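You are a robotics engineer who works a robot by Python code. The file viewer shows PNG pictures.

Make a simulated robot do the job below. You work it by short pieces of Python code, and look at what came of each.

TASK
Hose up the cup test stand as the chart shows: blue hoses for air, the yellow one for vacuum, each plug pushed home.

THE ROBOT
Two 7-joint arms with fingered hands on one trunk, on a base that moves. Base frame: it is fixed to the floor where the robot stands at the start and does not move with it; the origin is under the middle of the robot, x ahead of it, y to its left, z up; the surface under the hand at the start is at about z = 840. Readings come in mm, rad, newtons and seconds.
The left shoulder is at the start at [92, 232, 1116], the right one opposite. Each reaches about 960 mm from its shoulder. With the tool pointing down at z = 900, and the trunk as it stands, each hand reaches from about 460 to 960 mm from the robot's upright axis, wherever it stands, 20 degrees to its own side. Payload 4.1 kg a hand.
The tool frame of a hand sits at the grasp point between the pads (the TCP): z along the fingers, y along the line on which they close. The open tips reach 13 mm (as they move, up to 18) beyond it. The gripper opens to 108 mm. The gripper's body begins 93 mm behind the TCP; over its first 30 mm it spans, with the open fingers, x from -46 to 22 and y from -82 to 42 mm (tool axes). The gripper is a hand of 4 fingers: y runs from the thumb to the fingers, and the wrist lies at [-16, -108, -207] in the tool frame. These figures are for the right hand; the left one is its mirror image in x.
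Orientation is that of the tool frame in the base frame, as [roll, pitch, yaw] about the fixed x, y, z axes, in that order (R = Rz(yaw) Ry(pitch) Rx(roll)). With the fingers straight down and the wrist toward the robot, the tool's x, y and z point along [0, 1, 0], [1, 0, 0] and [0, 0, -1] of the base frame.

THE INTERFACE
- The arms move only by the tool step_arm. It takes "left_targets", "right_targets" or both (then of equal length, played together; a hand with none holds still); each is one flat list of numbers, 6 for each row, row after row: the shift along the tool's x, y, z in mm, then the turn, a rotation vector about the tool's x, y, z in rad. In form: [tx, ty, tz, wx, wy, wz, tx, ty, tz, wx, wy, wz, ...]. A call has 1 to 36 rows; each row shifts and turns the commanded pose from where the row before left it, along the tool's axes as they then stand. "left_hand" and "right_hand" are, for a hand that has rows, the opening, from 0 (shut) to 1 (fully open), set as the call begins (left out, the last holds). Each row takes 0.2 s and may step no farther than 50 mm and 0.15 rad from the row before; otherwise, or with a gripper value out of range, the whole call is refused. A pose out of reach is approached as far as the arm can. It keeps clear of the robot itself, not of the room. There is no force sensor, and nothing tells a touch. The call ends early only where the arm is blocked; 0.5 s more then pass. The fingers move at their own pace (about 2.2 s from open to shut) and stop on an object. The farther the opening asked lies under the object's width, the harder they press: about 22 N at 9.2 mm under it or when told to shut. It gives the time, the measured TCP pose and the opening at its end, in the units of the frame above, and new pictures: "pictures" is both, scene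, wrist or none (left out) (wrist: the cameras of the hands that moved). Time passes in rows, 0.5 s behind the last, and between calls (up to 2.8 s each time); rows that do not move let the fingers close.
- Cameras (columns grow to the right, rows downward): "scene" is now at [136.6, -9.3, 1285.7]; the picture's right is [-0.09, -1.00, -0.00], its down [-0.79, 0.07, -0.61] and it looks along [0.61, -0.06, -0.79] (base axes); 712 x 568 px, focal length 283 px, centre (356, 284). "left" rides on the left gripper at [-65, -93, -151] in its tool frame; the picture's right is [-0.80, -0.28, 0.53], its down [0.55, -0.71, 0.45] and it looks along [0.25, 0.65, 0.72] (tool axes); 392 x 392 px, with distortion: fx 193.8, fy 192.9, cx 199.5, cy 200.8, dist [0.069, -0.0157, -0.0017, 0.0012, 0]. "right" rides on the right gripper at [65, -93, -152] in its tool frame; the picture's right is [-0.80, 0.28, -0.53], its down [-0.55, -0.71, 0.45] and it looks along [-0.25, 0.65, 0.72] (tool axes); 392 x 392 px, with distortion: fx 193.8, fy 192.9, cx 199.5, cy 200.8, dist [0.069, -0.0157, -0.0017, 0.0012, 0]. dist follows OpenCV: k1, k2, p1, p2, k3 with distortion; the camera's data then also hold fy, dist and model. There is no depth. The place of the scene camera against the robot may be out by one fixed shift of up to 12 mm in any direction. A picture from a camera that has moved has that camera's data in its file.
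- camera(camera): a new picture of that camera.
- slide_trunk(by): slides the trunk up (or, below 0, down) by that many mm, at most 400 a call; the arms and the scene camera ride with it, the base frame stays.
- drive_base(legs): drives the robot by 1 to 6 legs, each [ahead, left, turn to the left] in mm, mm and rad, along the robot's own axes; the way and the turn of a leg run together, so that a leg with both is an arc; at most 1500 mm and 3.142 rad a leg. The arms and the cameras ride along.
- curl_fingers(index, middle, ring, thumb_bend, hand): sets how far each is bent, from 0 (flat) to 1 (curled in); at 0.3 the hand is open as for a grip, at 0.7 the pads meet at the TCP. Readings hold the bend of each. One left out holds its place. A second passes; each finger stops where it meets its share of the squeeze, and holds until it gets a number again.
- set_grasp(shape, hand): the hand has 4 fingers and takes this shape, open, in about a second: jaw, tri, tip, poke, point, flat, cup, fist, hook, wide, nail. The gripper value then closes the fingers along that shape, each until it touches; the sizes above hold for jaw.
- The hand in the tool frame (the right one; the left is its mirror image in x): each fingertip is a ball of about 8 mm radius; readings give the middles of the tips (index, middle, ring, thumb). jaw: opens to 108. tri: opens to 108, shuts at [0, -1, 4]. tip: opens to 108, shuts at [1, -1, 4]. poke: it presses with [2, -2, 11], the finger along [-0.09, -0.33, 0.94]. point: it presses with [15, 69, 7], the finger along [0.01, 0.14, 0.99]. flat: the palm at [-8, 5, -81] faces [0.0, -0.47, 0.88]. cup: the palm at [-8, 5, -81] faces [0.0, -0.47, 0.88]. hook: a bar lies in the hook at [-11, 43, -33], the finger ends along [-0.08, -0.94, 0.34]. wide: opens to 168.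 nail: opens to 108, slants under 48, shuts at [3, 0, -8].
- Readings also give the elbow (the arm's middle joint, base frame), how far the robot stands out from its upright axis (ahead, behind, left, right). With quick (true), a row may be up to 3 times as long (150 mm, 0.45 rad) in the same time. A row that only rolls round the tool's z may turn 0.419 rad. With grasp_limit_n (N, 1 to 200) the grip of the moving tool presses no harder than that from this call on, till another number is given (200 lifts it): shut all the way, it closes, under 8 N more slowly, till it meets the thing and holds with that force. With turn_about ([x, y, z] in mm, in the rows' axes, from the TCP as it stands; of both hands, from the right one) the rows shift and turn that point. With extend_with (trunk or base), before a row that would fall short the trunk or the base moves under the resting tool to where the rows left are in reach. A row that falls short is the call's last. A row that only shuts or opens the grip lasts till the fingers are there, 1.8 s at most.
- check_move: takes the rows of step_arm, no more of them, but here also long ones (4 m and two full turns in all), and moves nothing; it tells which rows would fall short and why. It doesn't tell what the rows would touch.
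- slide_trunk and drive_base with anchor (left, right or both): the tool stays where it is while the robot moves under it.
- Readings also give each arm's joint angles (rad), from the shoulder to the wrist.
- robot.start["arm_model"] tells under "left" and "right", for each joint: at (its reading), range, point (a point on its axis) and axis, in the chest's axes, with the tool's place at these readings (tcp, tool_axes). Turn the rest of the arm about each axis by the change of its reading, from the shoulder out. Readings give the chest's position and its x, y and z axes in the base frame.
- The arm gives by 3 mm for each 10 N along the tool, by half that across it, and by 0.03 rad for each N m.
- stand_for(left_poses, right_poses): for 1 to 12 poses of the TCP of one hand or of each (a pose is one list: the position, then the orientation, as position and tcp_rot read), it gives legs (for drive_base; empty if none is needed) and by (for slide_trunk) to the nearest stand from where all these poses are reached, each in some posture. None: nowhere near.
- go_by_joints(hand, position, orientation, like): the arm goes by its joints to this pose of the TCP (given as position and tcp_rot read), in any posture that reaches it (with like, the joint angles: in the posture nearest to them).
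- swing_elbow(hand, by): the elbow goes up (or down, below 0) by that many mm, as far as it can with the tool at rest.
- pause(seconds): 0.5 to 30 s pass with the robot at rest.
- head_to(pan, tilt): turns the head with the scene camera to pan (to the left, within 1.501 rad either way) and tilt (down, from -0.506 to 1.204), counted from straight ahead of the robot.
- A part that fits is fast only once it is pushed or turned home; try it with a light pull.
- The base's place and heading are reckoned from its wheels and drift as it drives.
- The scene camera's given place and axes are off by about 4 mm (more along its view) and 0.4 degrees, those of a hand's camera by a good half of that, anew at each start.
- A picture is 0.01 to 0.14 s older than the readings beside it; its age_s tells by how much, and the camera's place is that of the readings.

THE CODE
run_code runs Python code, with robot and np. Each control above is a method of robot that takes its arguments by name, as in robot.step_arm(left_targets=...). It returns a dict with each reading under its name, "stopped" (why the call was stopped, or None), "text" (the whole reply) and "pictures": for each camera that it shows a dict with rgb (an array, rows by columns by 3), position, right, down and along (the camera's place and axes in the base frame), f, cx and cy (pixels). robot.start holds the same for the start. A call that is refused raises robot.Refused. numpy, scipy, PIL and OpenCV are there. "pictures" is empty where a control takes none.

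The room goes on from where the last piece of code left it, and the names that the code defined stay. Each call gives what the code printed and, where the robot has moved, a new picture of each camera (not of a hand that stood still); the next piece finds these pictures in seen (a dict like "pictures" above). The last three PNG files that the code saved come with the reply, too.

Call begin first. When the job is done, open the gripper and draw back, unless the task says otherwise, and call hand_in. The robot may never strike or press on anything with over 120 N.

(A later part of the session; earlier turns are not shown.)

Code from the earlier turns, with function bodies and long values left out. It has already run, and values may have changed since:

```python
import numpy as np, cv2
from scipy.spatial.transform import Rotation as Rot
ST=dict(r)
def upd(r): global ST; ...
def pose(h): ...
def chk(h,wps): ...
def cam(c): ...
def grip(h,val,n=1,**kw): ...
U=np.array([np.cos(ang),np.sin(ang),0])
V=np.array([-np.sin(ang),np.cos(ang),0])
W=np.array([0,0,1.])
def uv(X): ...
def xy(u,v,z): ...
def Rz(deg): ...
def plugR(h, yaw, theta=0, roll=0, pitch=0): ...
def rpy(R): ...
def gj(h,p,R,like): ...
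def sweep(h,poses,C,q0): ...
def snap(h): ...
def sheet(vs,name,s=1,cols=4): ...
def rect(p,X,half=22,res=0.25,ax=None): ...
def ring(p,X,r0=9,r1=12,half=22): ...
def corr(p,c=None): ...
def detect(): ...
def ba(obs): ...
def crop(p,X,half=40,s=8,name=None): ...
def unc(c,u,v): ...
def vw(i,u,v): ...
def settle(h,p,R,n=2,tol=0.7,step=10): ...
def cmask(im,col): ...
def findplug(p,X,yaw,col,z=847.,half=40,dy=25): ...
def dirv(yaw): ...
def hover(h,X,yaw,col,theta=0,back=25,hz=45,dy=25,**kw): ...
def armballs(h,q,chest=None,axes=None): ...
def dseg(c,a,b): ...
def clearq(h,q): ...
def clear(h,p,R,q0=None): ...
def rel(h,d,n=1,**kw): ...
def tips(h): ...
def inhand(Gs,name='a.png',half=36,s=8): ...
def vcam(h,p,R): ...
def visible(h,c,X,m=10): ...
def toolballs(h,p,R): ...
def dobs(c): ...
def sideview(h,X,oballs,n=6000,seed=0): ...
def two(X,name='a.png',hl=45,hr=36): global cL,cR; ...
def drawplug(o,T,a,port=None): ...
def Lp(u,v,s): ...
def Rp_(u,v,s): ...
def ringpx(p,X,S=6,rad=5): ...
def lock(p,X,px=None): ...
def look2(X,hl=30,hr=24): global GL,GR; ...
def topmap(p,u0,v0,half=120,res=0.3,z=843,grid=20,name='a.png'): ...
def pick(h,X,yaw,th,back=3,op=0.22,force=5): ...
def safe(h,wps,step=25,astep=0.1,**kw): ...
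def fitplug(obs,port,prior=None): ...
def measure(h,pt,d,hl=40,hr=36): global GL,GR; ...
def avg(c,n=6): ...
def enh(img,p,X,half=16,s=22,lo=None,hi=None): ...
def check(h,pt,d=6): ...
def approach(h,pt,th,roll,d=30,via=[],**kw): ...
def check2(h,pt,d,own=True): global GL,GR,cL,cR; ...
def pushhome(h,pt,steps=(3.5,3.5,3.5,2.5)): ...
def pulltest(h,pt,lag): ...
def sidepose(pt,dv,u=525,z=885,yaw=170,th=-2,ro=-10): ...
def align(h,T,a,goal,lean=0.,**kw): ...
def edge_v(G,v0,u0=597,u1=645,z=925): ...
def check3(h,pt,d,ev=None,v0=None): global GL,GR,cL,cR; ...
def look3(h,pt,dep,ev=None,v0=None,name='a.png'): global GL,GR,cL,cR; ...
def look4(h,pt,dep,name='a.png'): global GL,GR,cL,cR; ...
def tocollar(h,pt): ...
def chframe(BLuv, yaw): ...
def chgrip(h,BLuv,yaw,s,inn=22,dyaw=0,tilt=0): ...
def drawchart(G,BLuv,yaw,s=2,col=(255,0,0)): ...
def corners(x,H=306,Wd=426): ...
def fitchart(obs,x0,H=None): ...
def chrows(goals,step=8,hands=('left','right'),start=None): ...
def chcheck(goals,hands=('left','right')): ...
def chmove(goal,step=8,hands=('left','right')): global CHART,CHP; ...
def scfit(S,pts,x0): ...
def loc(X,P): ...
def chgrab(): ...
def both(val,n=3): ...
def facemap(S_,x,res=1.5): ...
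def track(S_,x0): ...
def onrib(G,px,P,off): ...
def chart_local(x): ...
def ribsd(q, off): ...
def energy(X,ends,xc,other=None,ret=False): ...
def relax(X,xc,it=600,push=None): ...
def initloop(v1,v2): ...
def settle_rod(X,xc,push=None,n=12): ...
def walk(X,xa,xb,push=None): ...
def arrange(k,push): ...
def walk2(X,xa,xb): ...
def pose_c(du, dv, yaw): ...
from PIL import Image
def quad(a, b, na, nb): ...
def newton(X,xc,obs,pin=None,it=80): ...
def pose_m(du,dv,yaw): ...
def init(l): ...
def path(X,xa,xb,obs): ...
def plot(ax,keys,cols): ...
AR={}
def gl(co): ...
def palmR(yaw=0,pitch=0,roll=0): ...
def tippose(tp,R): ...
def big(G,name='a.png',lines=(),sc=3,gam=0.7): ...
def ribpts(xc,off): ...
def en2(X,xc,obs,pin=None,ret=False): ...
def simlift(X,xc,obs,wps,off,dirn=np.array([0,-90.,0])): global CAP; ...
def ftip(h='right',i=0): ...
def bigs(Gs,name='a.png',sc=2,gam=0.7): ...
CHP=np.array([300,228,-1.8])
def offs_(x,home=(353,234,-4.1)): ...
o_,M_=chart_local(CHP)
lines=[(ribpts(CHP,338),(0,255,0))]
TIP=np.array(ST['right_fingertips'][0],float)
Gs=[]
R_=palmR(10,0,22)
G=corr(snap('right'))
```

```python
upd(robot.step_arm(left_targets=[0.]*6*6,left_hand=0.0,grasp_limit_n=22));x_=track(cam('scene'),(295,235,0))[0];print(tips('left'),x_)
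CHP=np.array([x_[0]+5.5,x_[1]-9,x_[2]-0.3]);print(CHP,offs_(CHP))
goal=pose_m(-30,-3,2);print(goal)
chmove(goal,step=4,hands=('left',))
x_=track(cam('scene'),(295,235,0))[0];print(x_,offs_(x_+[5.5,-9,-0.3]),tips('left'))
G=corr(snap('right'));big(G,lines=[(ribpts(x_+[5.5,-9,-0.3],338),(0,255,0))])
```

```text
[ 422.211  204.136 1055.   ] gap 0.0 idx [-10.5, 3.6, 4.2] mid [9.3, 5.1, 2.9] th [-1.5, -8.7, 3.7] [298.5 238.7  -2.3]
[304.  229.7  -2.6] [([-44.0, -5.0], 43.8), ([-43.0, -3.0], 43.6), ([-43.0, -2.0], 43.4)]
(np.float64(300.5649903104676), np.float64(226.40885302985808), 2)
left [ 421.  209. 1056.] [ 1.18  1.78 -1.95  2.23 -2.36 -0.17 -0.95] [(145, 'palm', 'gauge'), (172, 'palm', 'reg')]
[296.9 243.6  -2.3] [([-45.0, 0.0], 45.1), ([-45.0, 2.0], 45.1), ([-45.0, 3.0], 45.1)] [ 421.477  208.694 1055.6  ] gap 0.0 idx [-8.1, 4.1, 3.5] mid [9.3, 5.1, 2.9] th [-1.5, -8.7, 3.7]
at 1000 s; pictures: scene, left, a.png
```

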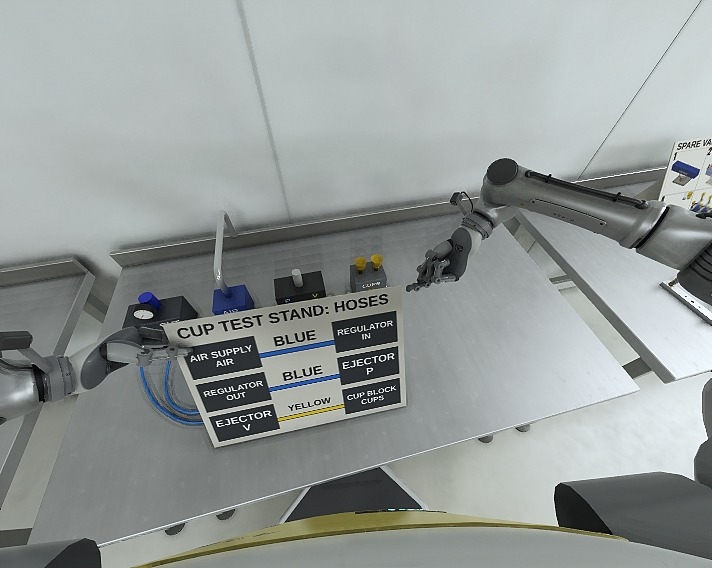

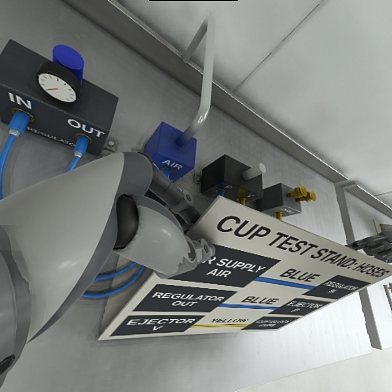

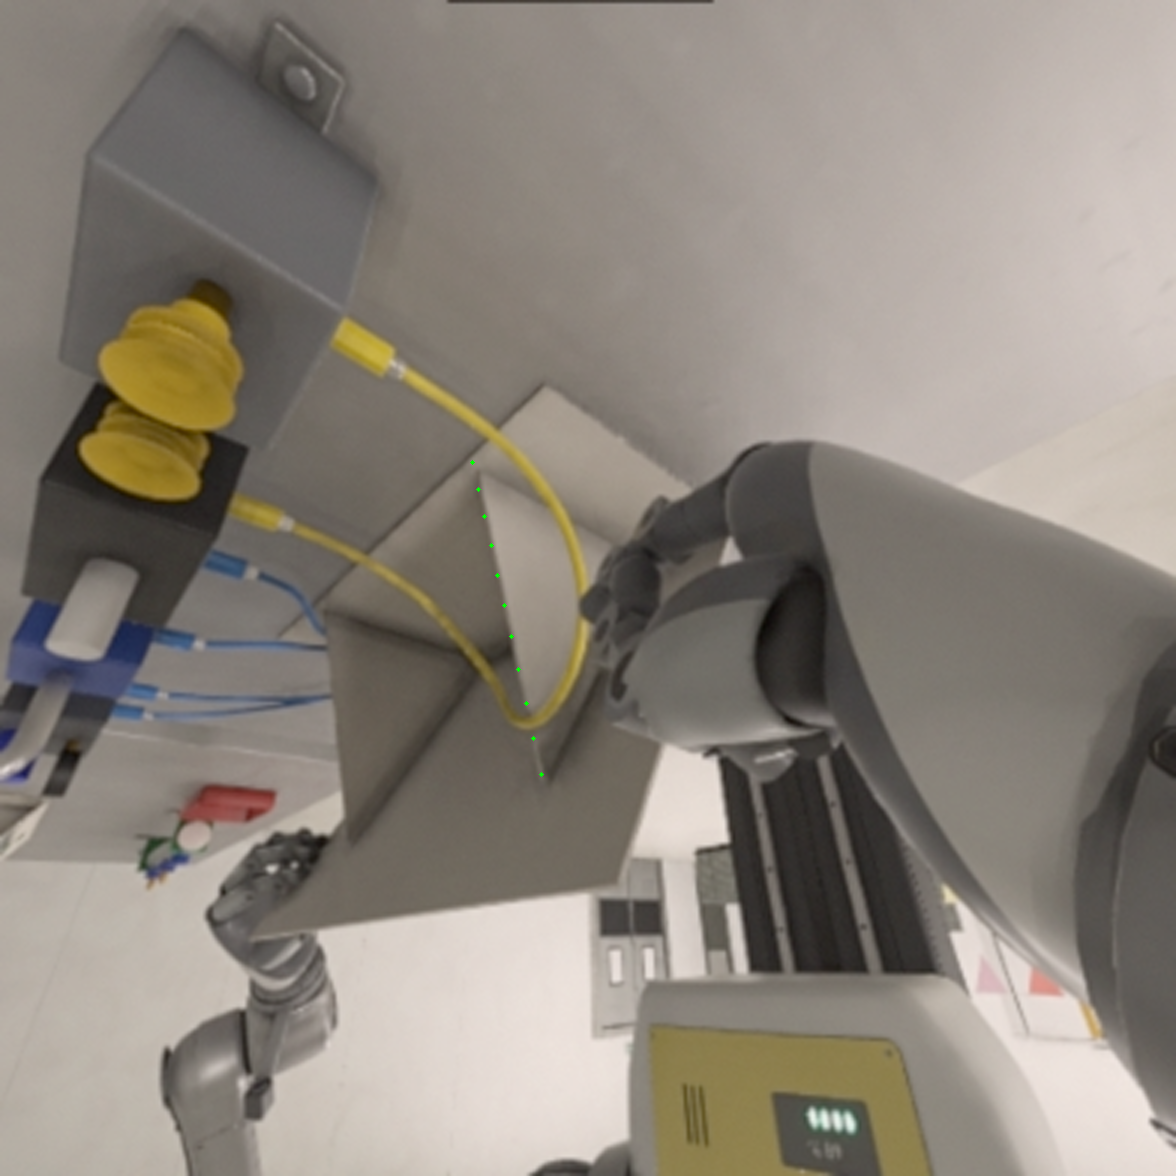

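```python
CHP=np.array([302.4,234.6,-2.6]);CHART={k_:uv(v_) for k_,v_ in corners(CHP).items()}
pr,Rr=chgrip('right',CHP[:2],CHP[2],140,inn=28,dyaw=-4)
safe('right',[tippose((480,-300,1000),palmR(0,0,0))],step=20,astep=0.08)
upd(robot.set_grasp(shape='jaw',hand='right'));grip('right',0.35,n=4)
print(chk('right',[(pr-100*Rr[:,2],Rr),(pr,Rr)])[:60])
safe('right',[(pr-100*Rr[:,2],Rr),(pr-50*Rr[:,2],Rr)],step=15,astep=0.08)
G=corr(snap('right'));B_,l_,up_,n_=chframe(CHP[:2],CHP[2])
big(G,lines=[(np.array([uv(B_-421*l_+s_*up_) for s_ in range(0,300,15)]),(0,255,0)),([uv(pr)],(255,0,0))])
```

```text
right [ 472.849 -302.717 1045.1  ] [ 0.64  1.29 -0.86  1.88  2.24 -1.03  1.77] gap 19.9 [(154, 'palm', 'table'), (167, 'palm', 'chart')]
every row is in reach
right fingertips at the last pose, as 
right [ 342.27 -265.81  963.7 ] [-0.28  1.1  -0.39  2.18  2.13 -0.37  0.57] gap 37.7 [(69, 'palm', 'table'), (89, 'palm', 'table')]
right [ 349.651 -215.751  965.2  ] [-0.09  1.18 -0.72  2.28  1.96 -0.08  0.73] gap 37.7 [(70, 'palm', 'table'), (73, 'palm', 'chart')]
at 1010 s; pictures: scene, right, a.png
```

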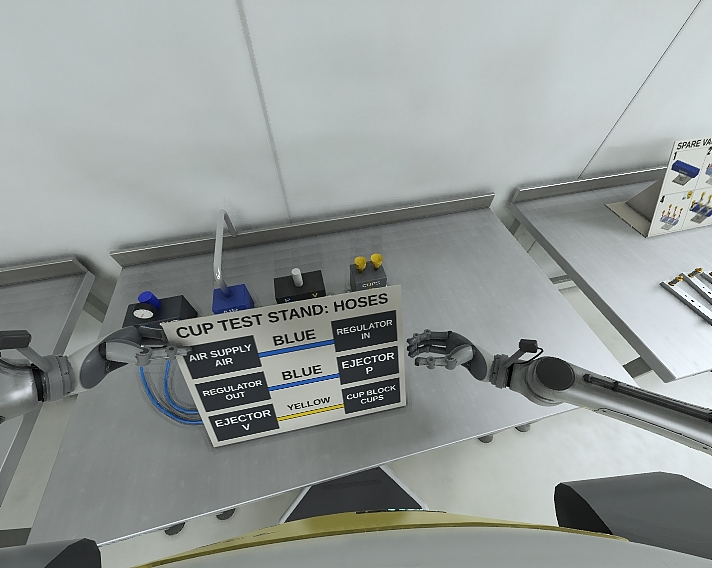

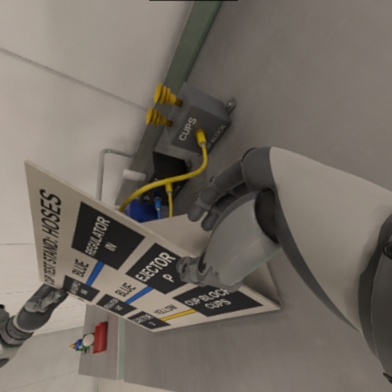

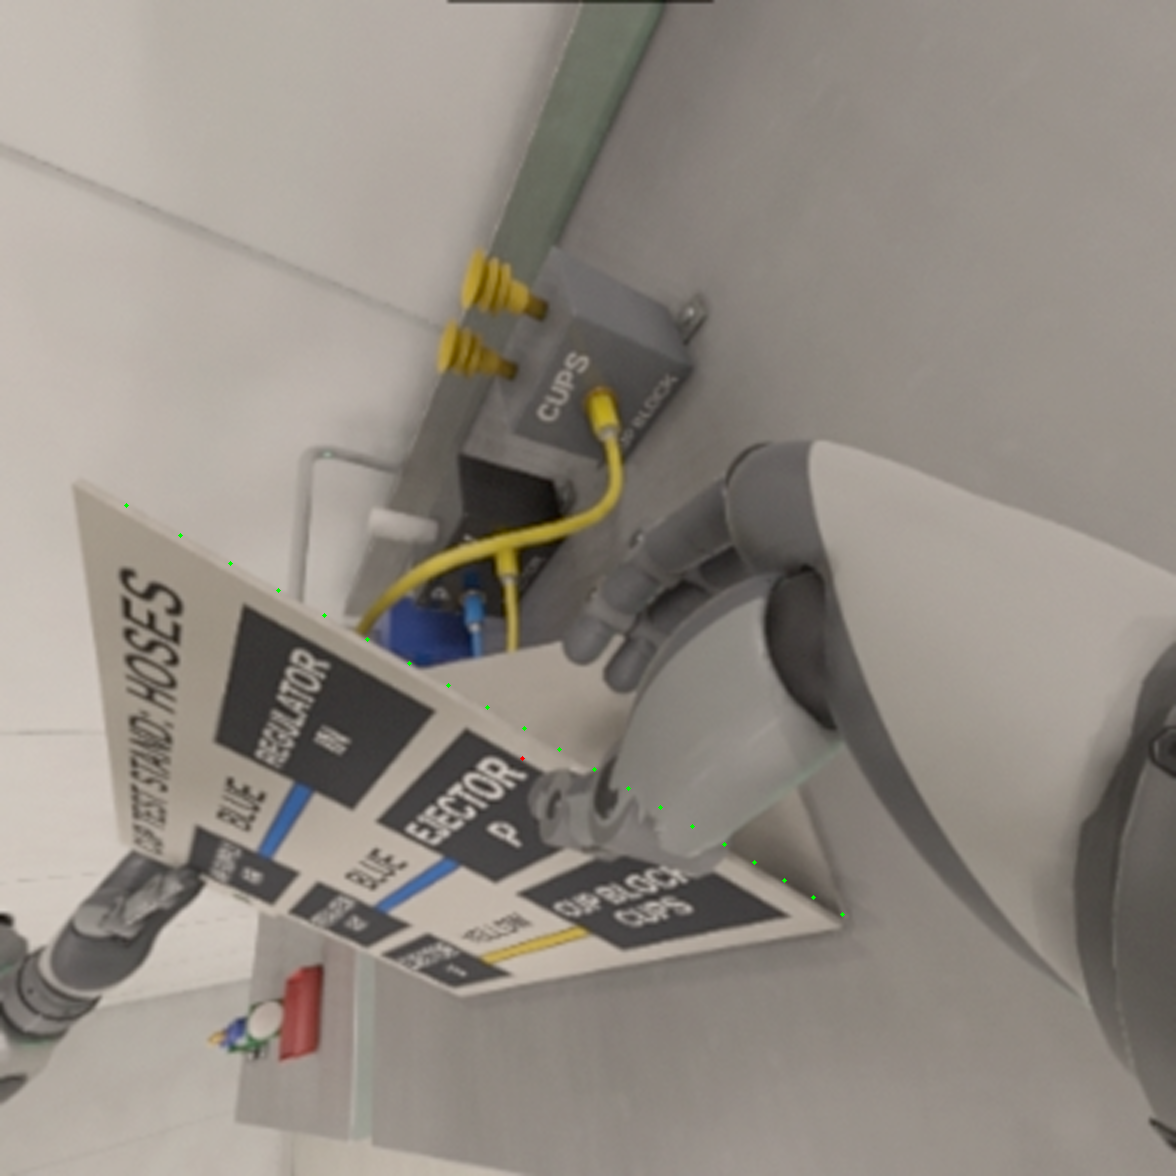

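```python
safe('right',[(pr,Rr)],step=10)
upd(robot.step_arm(right_targets=[0.]*6*6,right_hand=0.0,grasp_limit_n=15));print(tips('right'))
x_=track(cam('scene'),(295,240,-2))[0];print(x_)
CHP=x_+[5.5,-9,-0.3];goal=pose_m(-27,-3,2);print(goal)
chmove(goal,step=4)
x_=track(cam('scene'),(295,235,2))[0];print(x_,offs_(x_+[5.5,-9,-0.3]))
G0=corr(snap('right'))
grip('right',0.3,n=5);upd(robot.pause(seconds=1));x_=track(cam('scene'),(295,235,2))[0];print(x_,offs_(x_+[5.5,-9,-0.3]))
bigs([G0,corr(snap('right'))])
```

```text
right [ 353.005 -164.889  964.4  ] [ 0.31  1.22 -1.2   2.32  2.16  0.23  0.58] gap 37.7 [(24, 'palm', 'chart'), (53, 'palm', 'chart')]
[ 352.936 -164.676  964.3  ] gap 0.2 idx [7.8, 2.8, 4.3] mid [-8.5, 3.3, 4.2] th [1.5, -11.0, 2.3]
[296.7 244.7  -2.4]
(np.float64(303.5649903104676), np.float64(226.40885302985808), 2)
left [ 424.  208. 1055.] [ 1.04  1.78 -1.87  2.22 -2.   -0.19 -1.3 ] [(148, 'palm', 'gauge'), (175, 'palm', 'reg')]
right [ 388. -168.  964.] [ 0.34  1.18 -1.12  2.22  2.12  0.05  0.67] [(69, 'palm', 'table'), (90, 'palm', 'table')]
[298.4 235.2   2.3] [([-27.0, -8.0], 28.0), ([-27.0, -3.0], 26.9), ([-27.0, 2.0], 26.6)]
[299.  236.1   2. ] [([-27.0, -7.0], 28.2), ([-27.0, -3.0], 27.3), ([-27.0, 2.0], 27.1)]
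at 1020 s; pictures: scene, right, left, a.png
```

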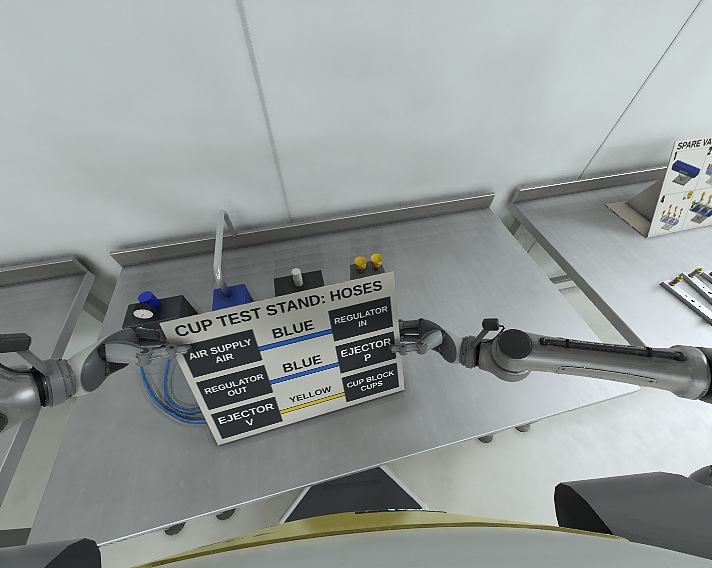

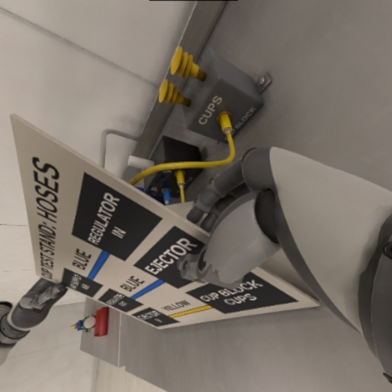

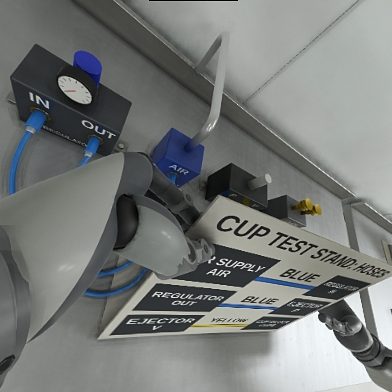

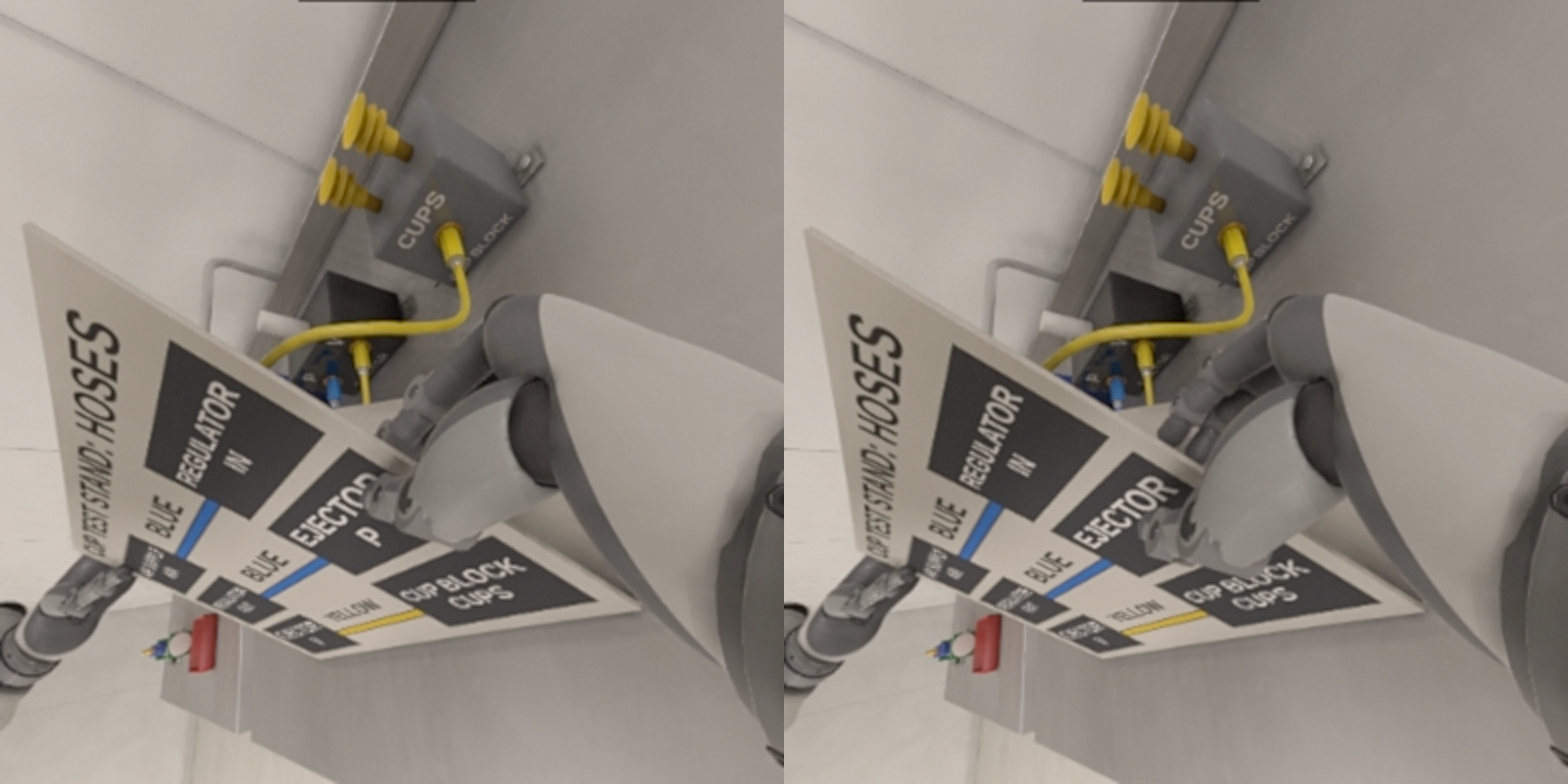

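```python
CHP=x_+[5.5,-9,-0.3];CHART={k_:uv(v_) for k_,v_ in corners(CHP).items()}
p_,R_=pose('right');safe('right',[(p_-110*R_[:,2]-8*U,R_)],step=12)
upd(robot.set_grasp(shape='point',hand='right'));upd(robot.curl_fingers(index=0.38,hand='right'));TIP=np.array(ST['right_fingertips'][0],float);print(TIP)
safe('right',[tippose((480,-300,1000),palmR(0,0,0)),tippose((490,-260,1020),palmR(10,0,22))],step=20,astep=0.08)
print(track(cam('scene'),(295,235,2)))
G0=corr(snap('right'))
for val in(0.06,0.14,0.25):
    grip('left',val,n=5);upd(robot.pause(seconds=1.5));x_=track(cam('scene'),(295,235,2))[0];print(val,x_,offs_(x_+[5.5,-9,-0.3]))
G=corr(snap('right'));big(G,lines=[(ribpts(x_+[5.5,-9,-0.3],338),(0,255,0))])
```

```text
right [ 376.341 -278.688  963.1  ] [-0.12  1.13 -0.44  2.06  2.25 -0.48  0.51] gap 32.0 [(70, 'palm', 'table'), (91, 'palm', 'table')]
[ 8.  51.1  4.2]
right [ 473.691 -303.854 1053.   ] [ 0.7   1.32 -0.92  1.88  2.29 -1.02  1.75] gap 22.0 [(162, 'palm', 'table'), (163, 'palm', 'chart')]
right [ 502.17  -262.812 1069.9  ] [ 0.93  1.09 -1.01  1.62  2.36 -1.44  2.  ] gap 22.0 [(129, 'palm', 'chart'), (140, 'palm', 'cups')]
(array([299.1, 236.9,   1.7]), np.float64(0.009))
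0.06 [298.9 236.7   1.6] [([-29.0, -7.0], 29.6), ([-29.0, -2.0], 28.8), ([-29.0, 2.0], 28.7)]
0.14 [298.9 236.8   1.6] [([-29.0, -7.0], 29.6), ([-29.0, -2.0], 28.8), ([-29.0, 2.0], 28.7)]
0.25 [298.9 236.8   1.6] [([-29.0, -7.0], 29.6), ([-29.0, -2.0], 28.8), ([-29.0, 2.0], 28.7)]
at 1039 s; pictures: scene, right, left, a.png
```

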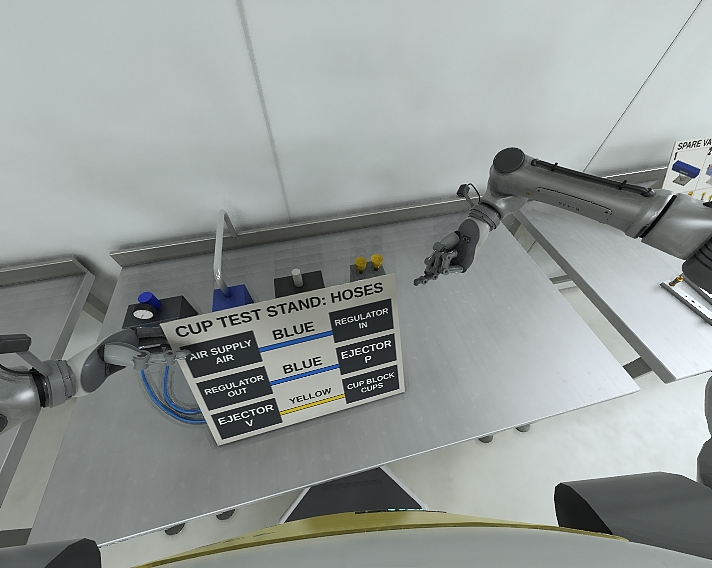

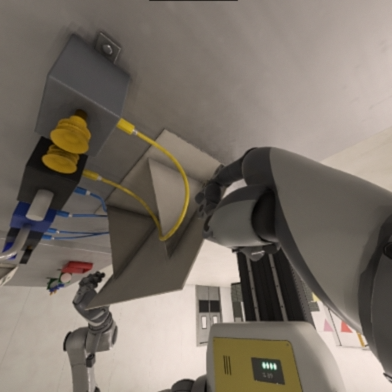

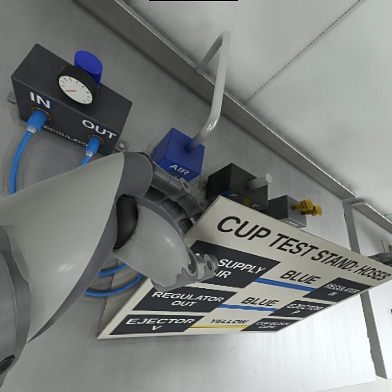

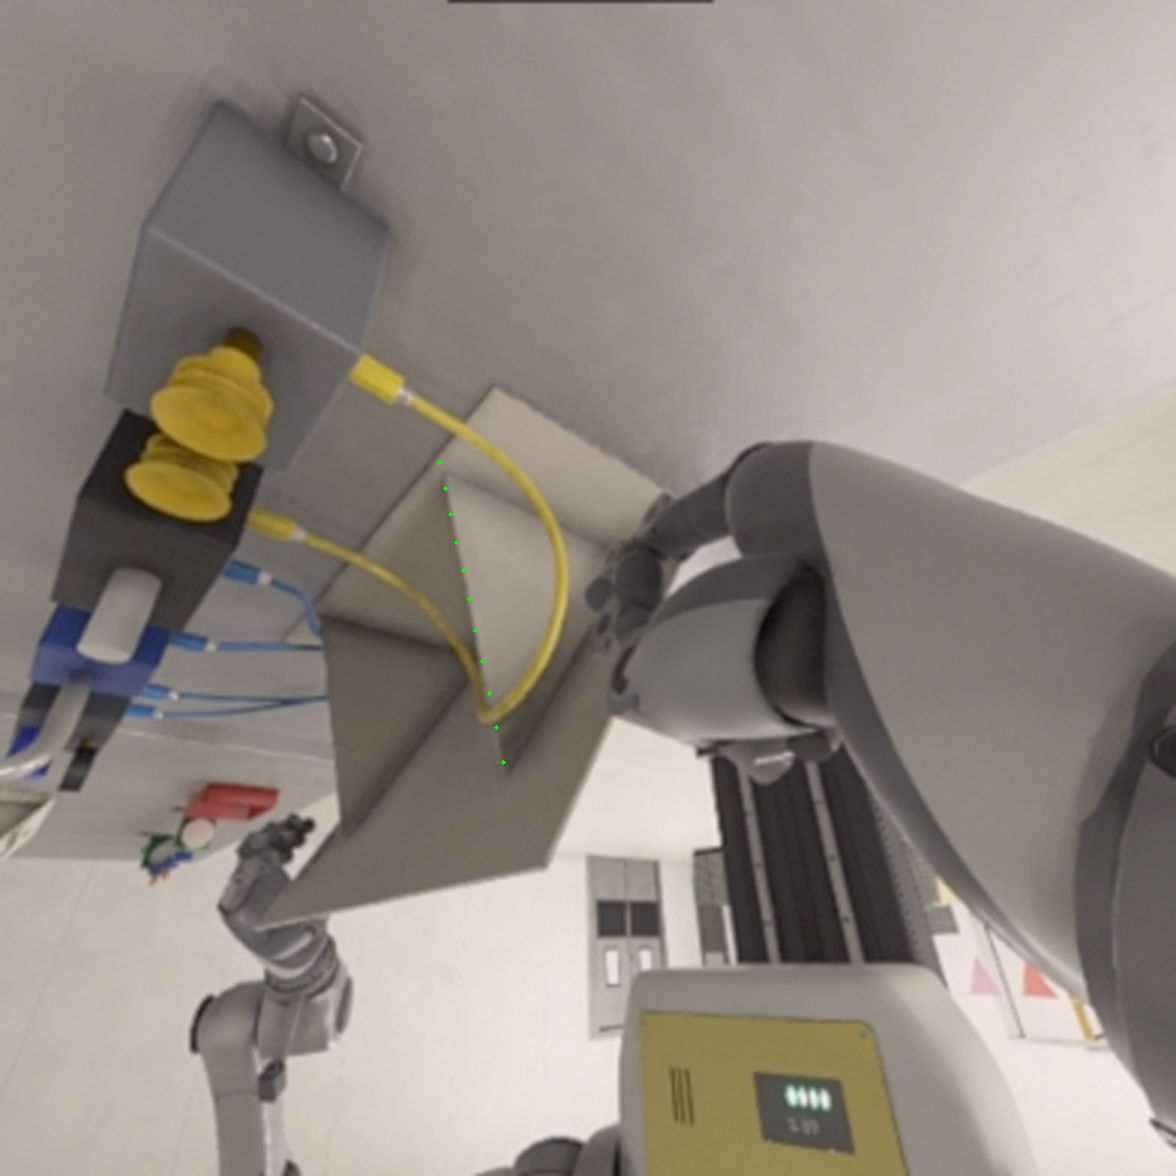

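```python
upd(robot.pause(seconds=30));x_=track(cam('scene'),(295,235,2))[0];print(x_,offs_(x_+[5.5,-9,-0.3]))
G2=corr(snap('right'));bigs([G,G2])
p_,R_=pose('left');print(uv(p_),uv(R_[:,2]).round(2),uv(R_[:,0]).round(2),ST['left_joint angles'],ST['left_elbow'] if 'left_elbow' in ST else '')
B_,l_,up_,n_=chframe(x_[:2],x_[2])
print(chk('left',[(p_-60*R_[:,2],R_)])[:300])
print(chk('left',[(p_+40*l_+50*up_,R_),(p_+70*l_+120*up_,R_)])[:300])
```

```text
[298.9 236.8   1.6] [([-29.0, -7.0], 29.6), ([-29.0, -2.0], 28.8), ([-29.0, 2.0], 28.7)]
[ 423.973  209.838 1055.5  ] [-0.05 -0.93 -0.37] [-0.51  0.34 -0.79] [1.045, 1.789, -1.871, 2.225, -2.007, -0.19, -1.297] [137.3, 609.4, 1425.3]
every row is in reach
left fingertips at the last pose, as now bent (base frame): [[405.0, 325.0, 1073.0], [395.0, 330.0, 1058.0], [385.0, 339.0, 1044.0], [363.0, 317.0, 1086.0]]
left hand would fall short: row 1, 2 (row 1: joint 5 at its end (1 is at the shoulder); short by 19.0 mm and 0.0 rad; another posture of the arm reaches the last pose; with extend_with the robot looks for a place from which the rows are in reach)
left fingertips at the last pose, as now bent (base f
at 1069 s; pictures: scene, a.png
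```

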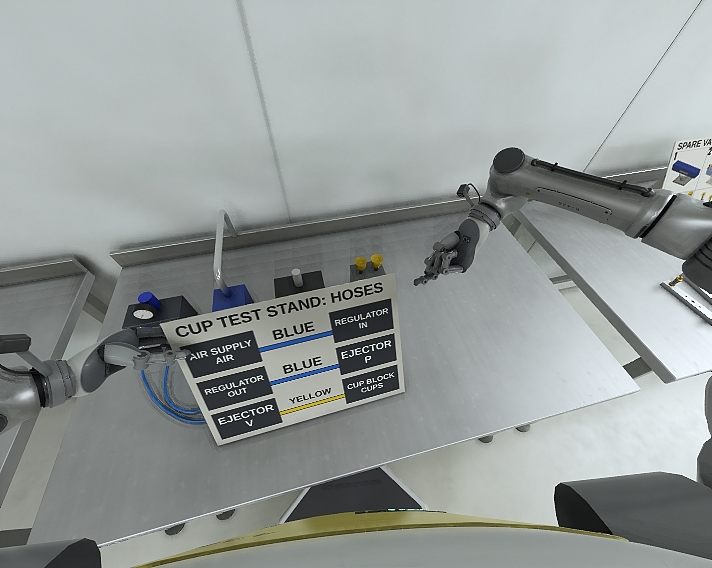

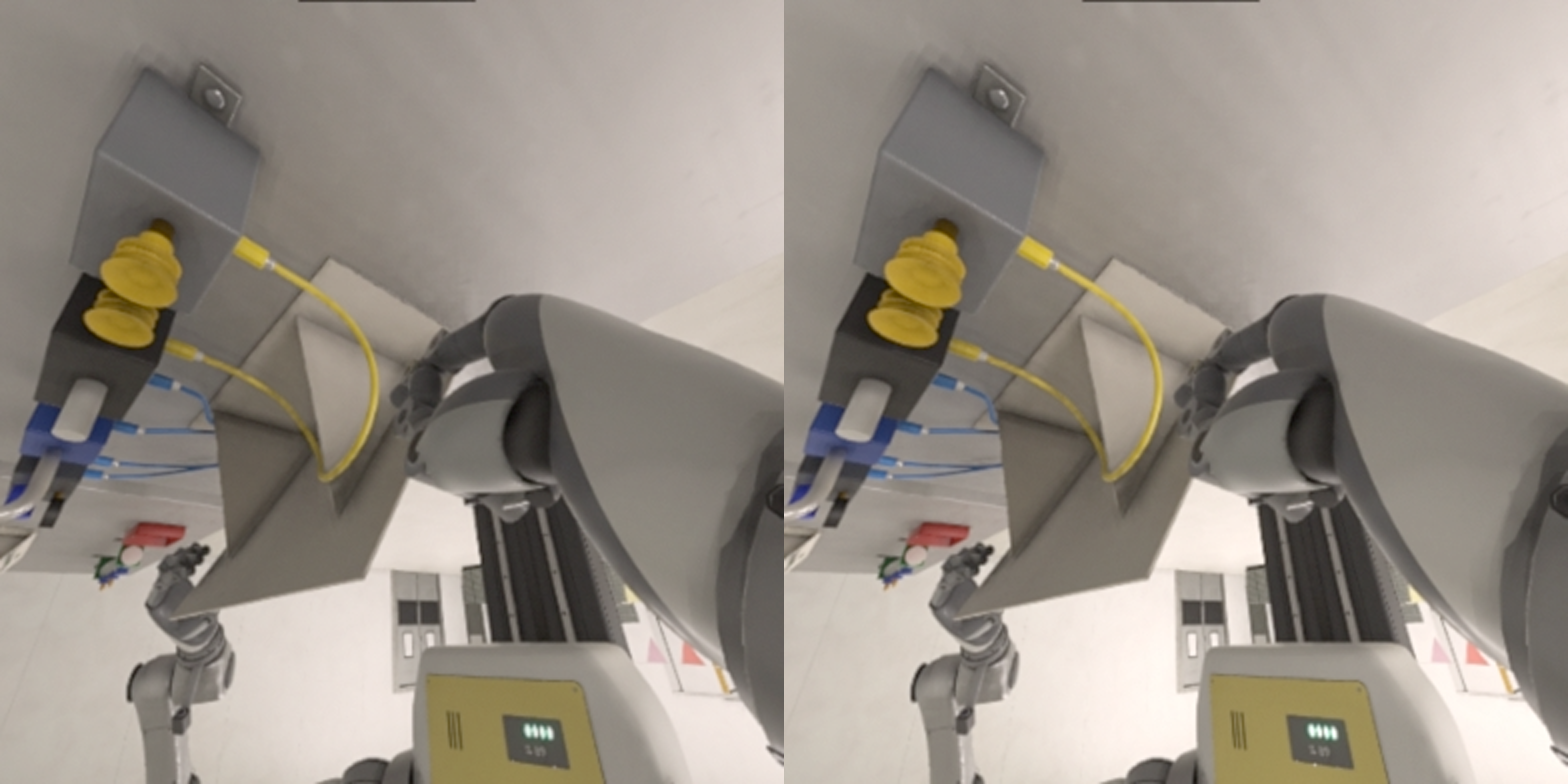

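```python
grip('left',0.55,n=4);p_,R_=pose('left')
safe('left',[(p_-30*R_[:,2],R_),(p_-60*R_[:,2],R_)],step=8)
x_=track(cam('scene'),(295,235,2))[0];print(x_)
p_,R_=pose('left')
for d_,rv in[((0,50,20),(0,0,0)),((30,60,40),(0,0,0)),((20,60,60),tuple(-U*-0.35)),((20,60,60),tuple(-U*0.35)),((40,70,40),tuple(W*0.35))]:
    R2=Rot.from_rotvec(rv).as_matrix()@R_;print(d_,np.round(rv,2),uv(R2[:,2]).round(2),chk('left',[(p_+xy(*d_),R2)])[:130].replace('\n',' '))
```

```text
left [ 425.174  238.171 1066.3  ] [ 1.26  1.87 -2.01  2.25 -2.47 -0.17 -0.8 ] gap 57.9 [(64, 'palm', 'chart'), (89, 'palm', 'chart')]
left [ 425.387  264.63  1077.9  ] [ 1.22  1.95 -1.9   2.29 -2.88 -0.17 -0.36] gap 57.9 [(91, 'palm', 'chart'), (116, 'palm', 'chart')]
[298.9 236.8   1.6]
(0, 50, 20) [0 0 0] [-0.04 -0.93 -0.37] every row is in reach left fingertips at the last pose, as now bent (base frame): [[410.0, 379.0, 1085.0], [401.0, 383.0, 1071.0],
(30, 60, 40) [0 0 0] [-0.04 -0.93 -0.37] every row is in reach left fingertips at the last pose, as now bent (base frame): [[438.0, 393.0, 1105.0], [429.0, 397.0, 1091.0],
(20, 60, 60) [0.35 0.05 0.  ] [-0.04 -0.75 -0.66] every row is in reach left fingertips at the last pose, as now bent (base frame): [[428.0, 396.0, 1125.0], [418.0, 405.0, 1115.0],
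(20, 60, 60) [-0.35 -0.05 -0.  ] [-0.04 -1.   -0.03] every row is in reach left fingertips at the last pose, as now bent (base frame): [[429.0, 387.0, 1126.0], [420.0, 387.0, 1111.0],
(40, 70, 40) [0.   0.   0.35] [ 0.28 -0.89 -0.37] every row is in reach left fingertips at the last pose, as now bent (base frame): [[443.0, 416.0, 1105.0], [433.0, 417.0, 1091.0],
at 1074 s; pictures: scene, left
```

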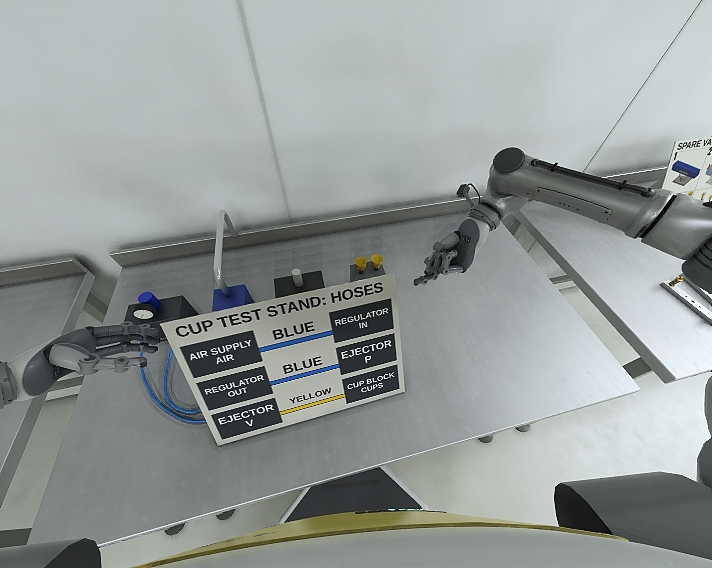

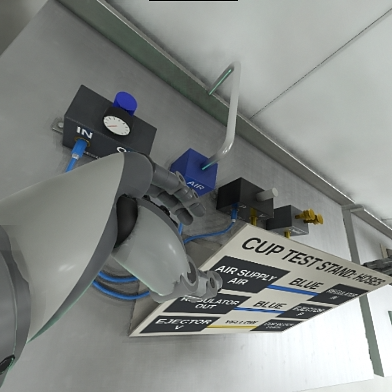

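```python
CHP=x_+[5.5,-9,-0.3];CHART={k_:uv(v_) for k_,v_ in corners(CHP).items()}
R2=Rot.from_rotvec(W*0.3).as_matrix()@R_
safe('left',[(p_+xy(40,70,20),R2)],step=10,astep=0.04)
GL=corr(snap('left'));GR=corr(snap('right'))
big(GL,'a.png')
def portview(G,v0,half=45,res=0.3):
    im,_,_=rect(G,xy(565,v0,884.8),half,res,ax=(-V,-U));im=np.clip(255*(im/255.)**0.7,0,255).astype(np.uint8)
    y=int((565+half-549.5)/res);cv2.line(im,(0,y),(100,y),(255,0,0),1);cv2.line(im,(200,y),(300,y),(255,0,0),1);return im
PV=dict(IN=401.7,OUT=329.7,AIR=185.8,P=41.5,V=-30.8,CUPS=-185)
Image.fromarray(np.vstack([np.hstack([portview(G_,v_) for v_ in PV.values()]) for G_ in(GL,GR)])).save('b.png')
```

```text
left [ 465.921  334.911 1098.1  ] [ 1.11  2.06 -1.81  2.19 -2.51 -0.17 -0.56] gap 57.9 [(158, 'palm', 'chart'), (159, 'palm', 'gauge')]
at 1076 s; pictures: scene, left, a.png, b.png
```

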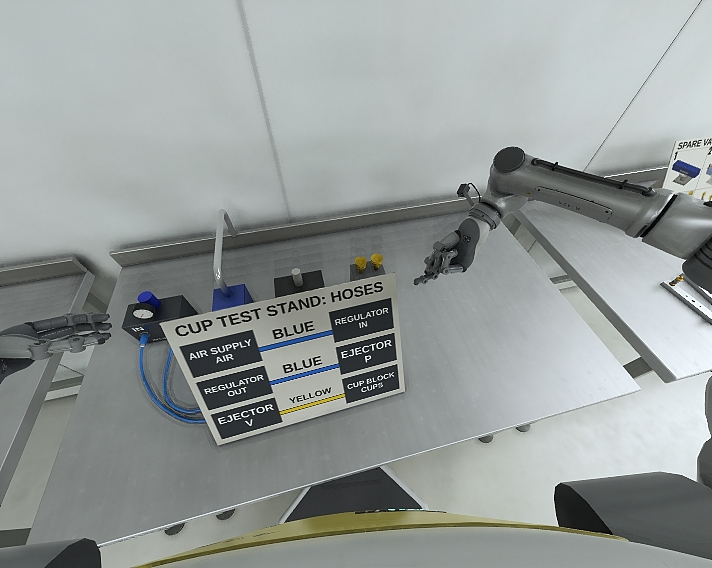

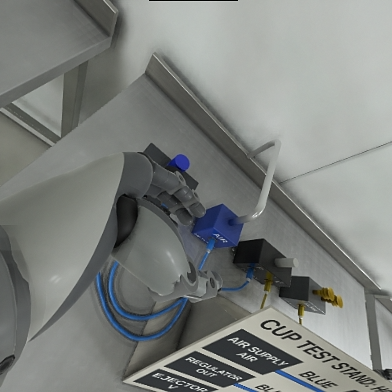

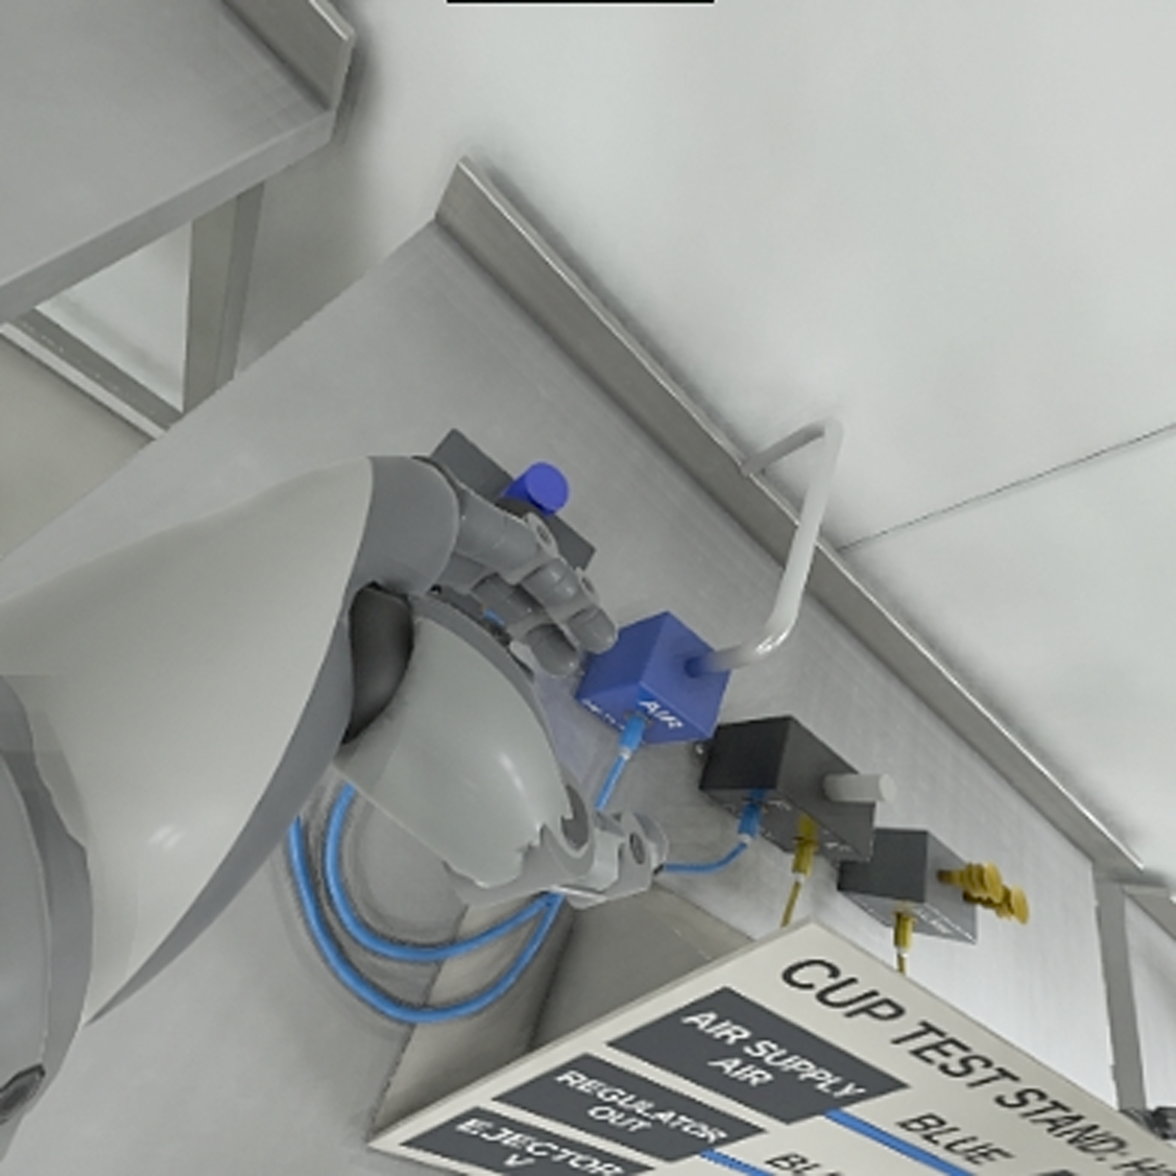

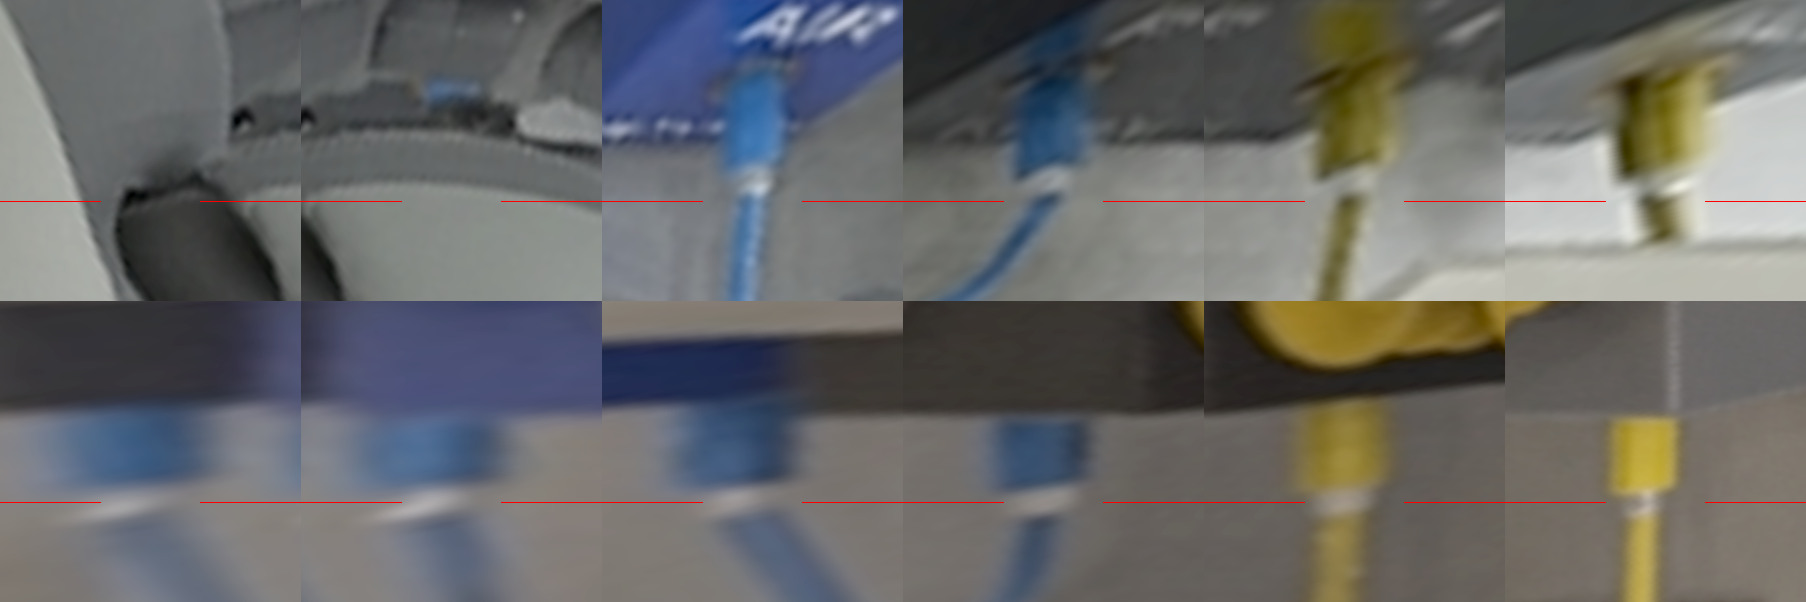

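```python
R_=palmR(0,0,0);w_=tippose((510,-255,905),R_);print(clear('right',*w_))
safe('right',[tippose((505,-280,1000),R_),w_],step=15,astep=0.06)
GR=corr(snap('right'));print(uv(GR['position']))
big(GR,'a.png')
Image.fromarray(np.hstack([portview(GR,v_) for v_ in PV.values()])).save('b.png')
```

```text
([(62, 'palm', 'table'), (108, 'palm', 'table'), (120, 'palm', 'cup')], np.float64(0.0), np.float64(0.79))
right [ 495.328 -284.236 1051.4  ] [ 0.73  1.25 -0.92  1.85  2.25 -1.02  1.8 ] gap 22.0 [(147, 'palm', 'chart'), (155, 'palm', 'cups')]
right [ 502.568 -258.119  956.9  ] [ 0.67  1.08 -1.    1.71  2.14 -0.95  1.71] gap 22.0 [(66, 'palm', 'table'), (112, 'palm', 'table')]
[ 564.63  -413.203 1048.544]
at 1081 s; pictures: scene, right, a.png, b.png
```

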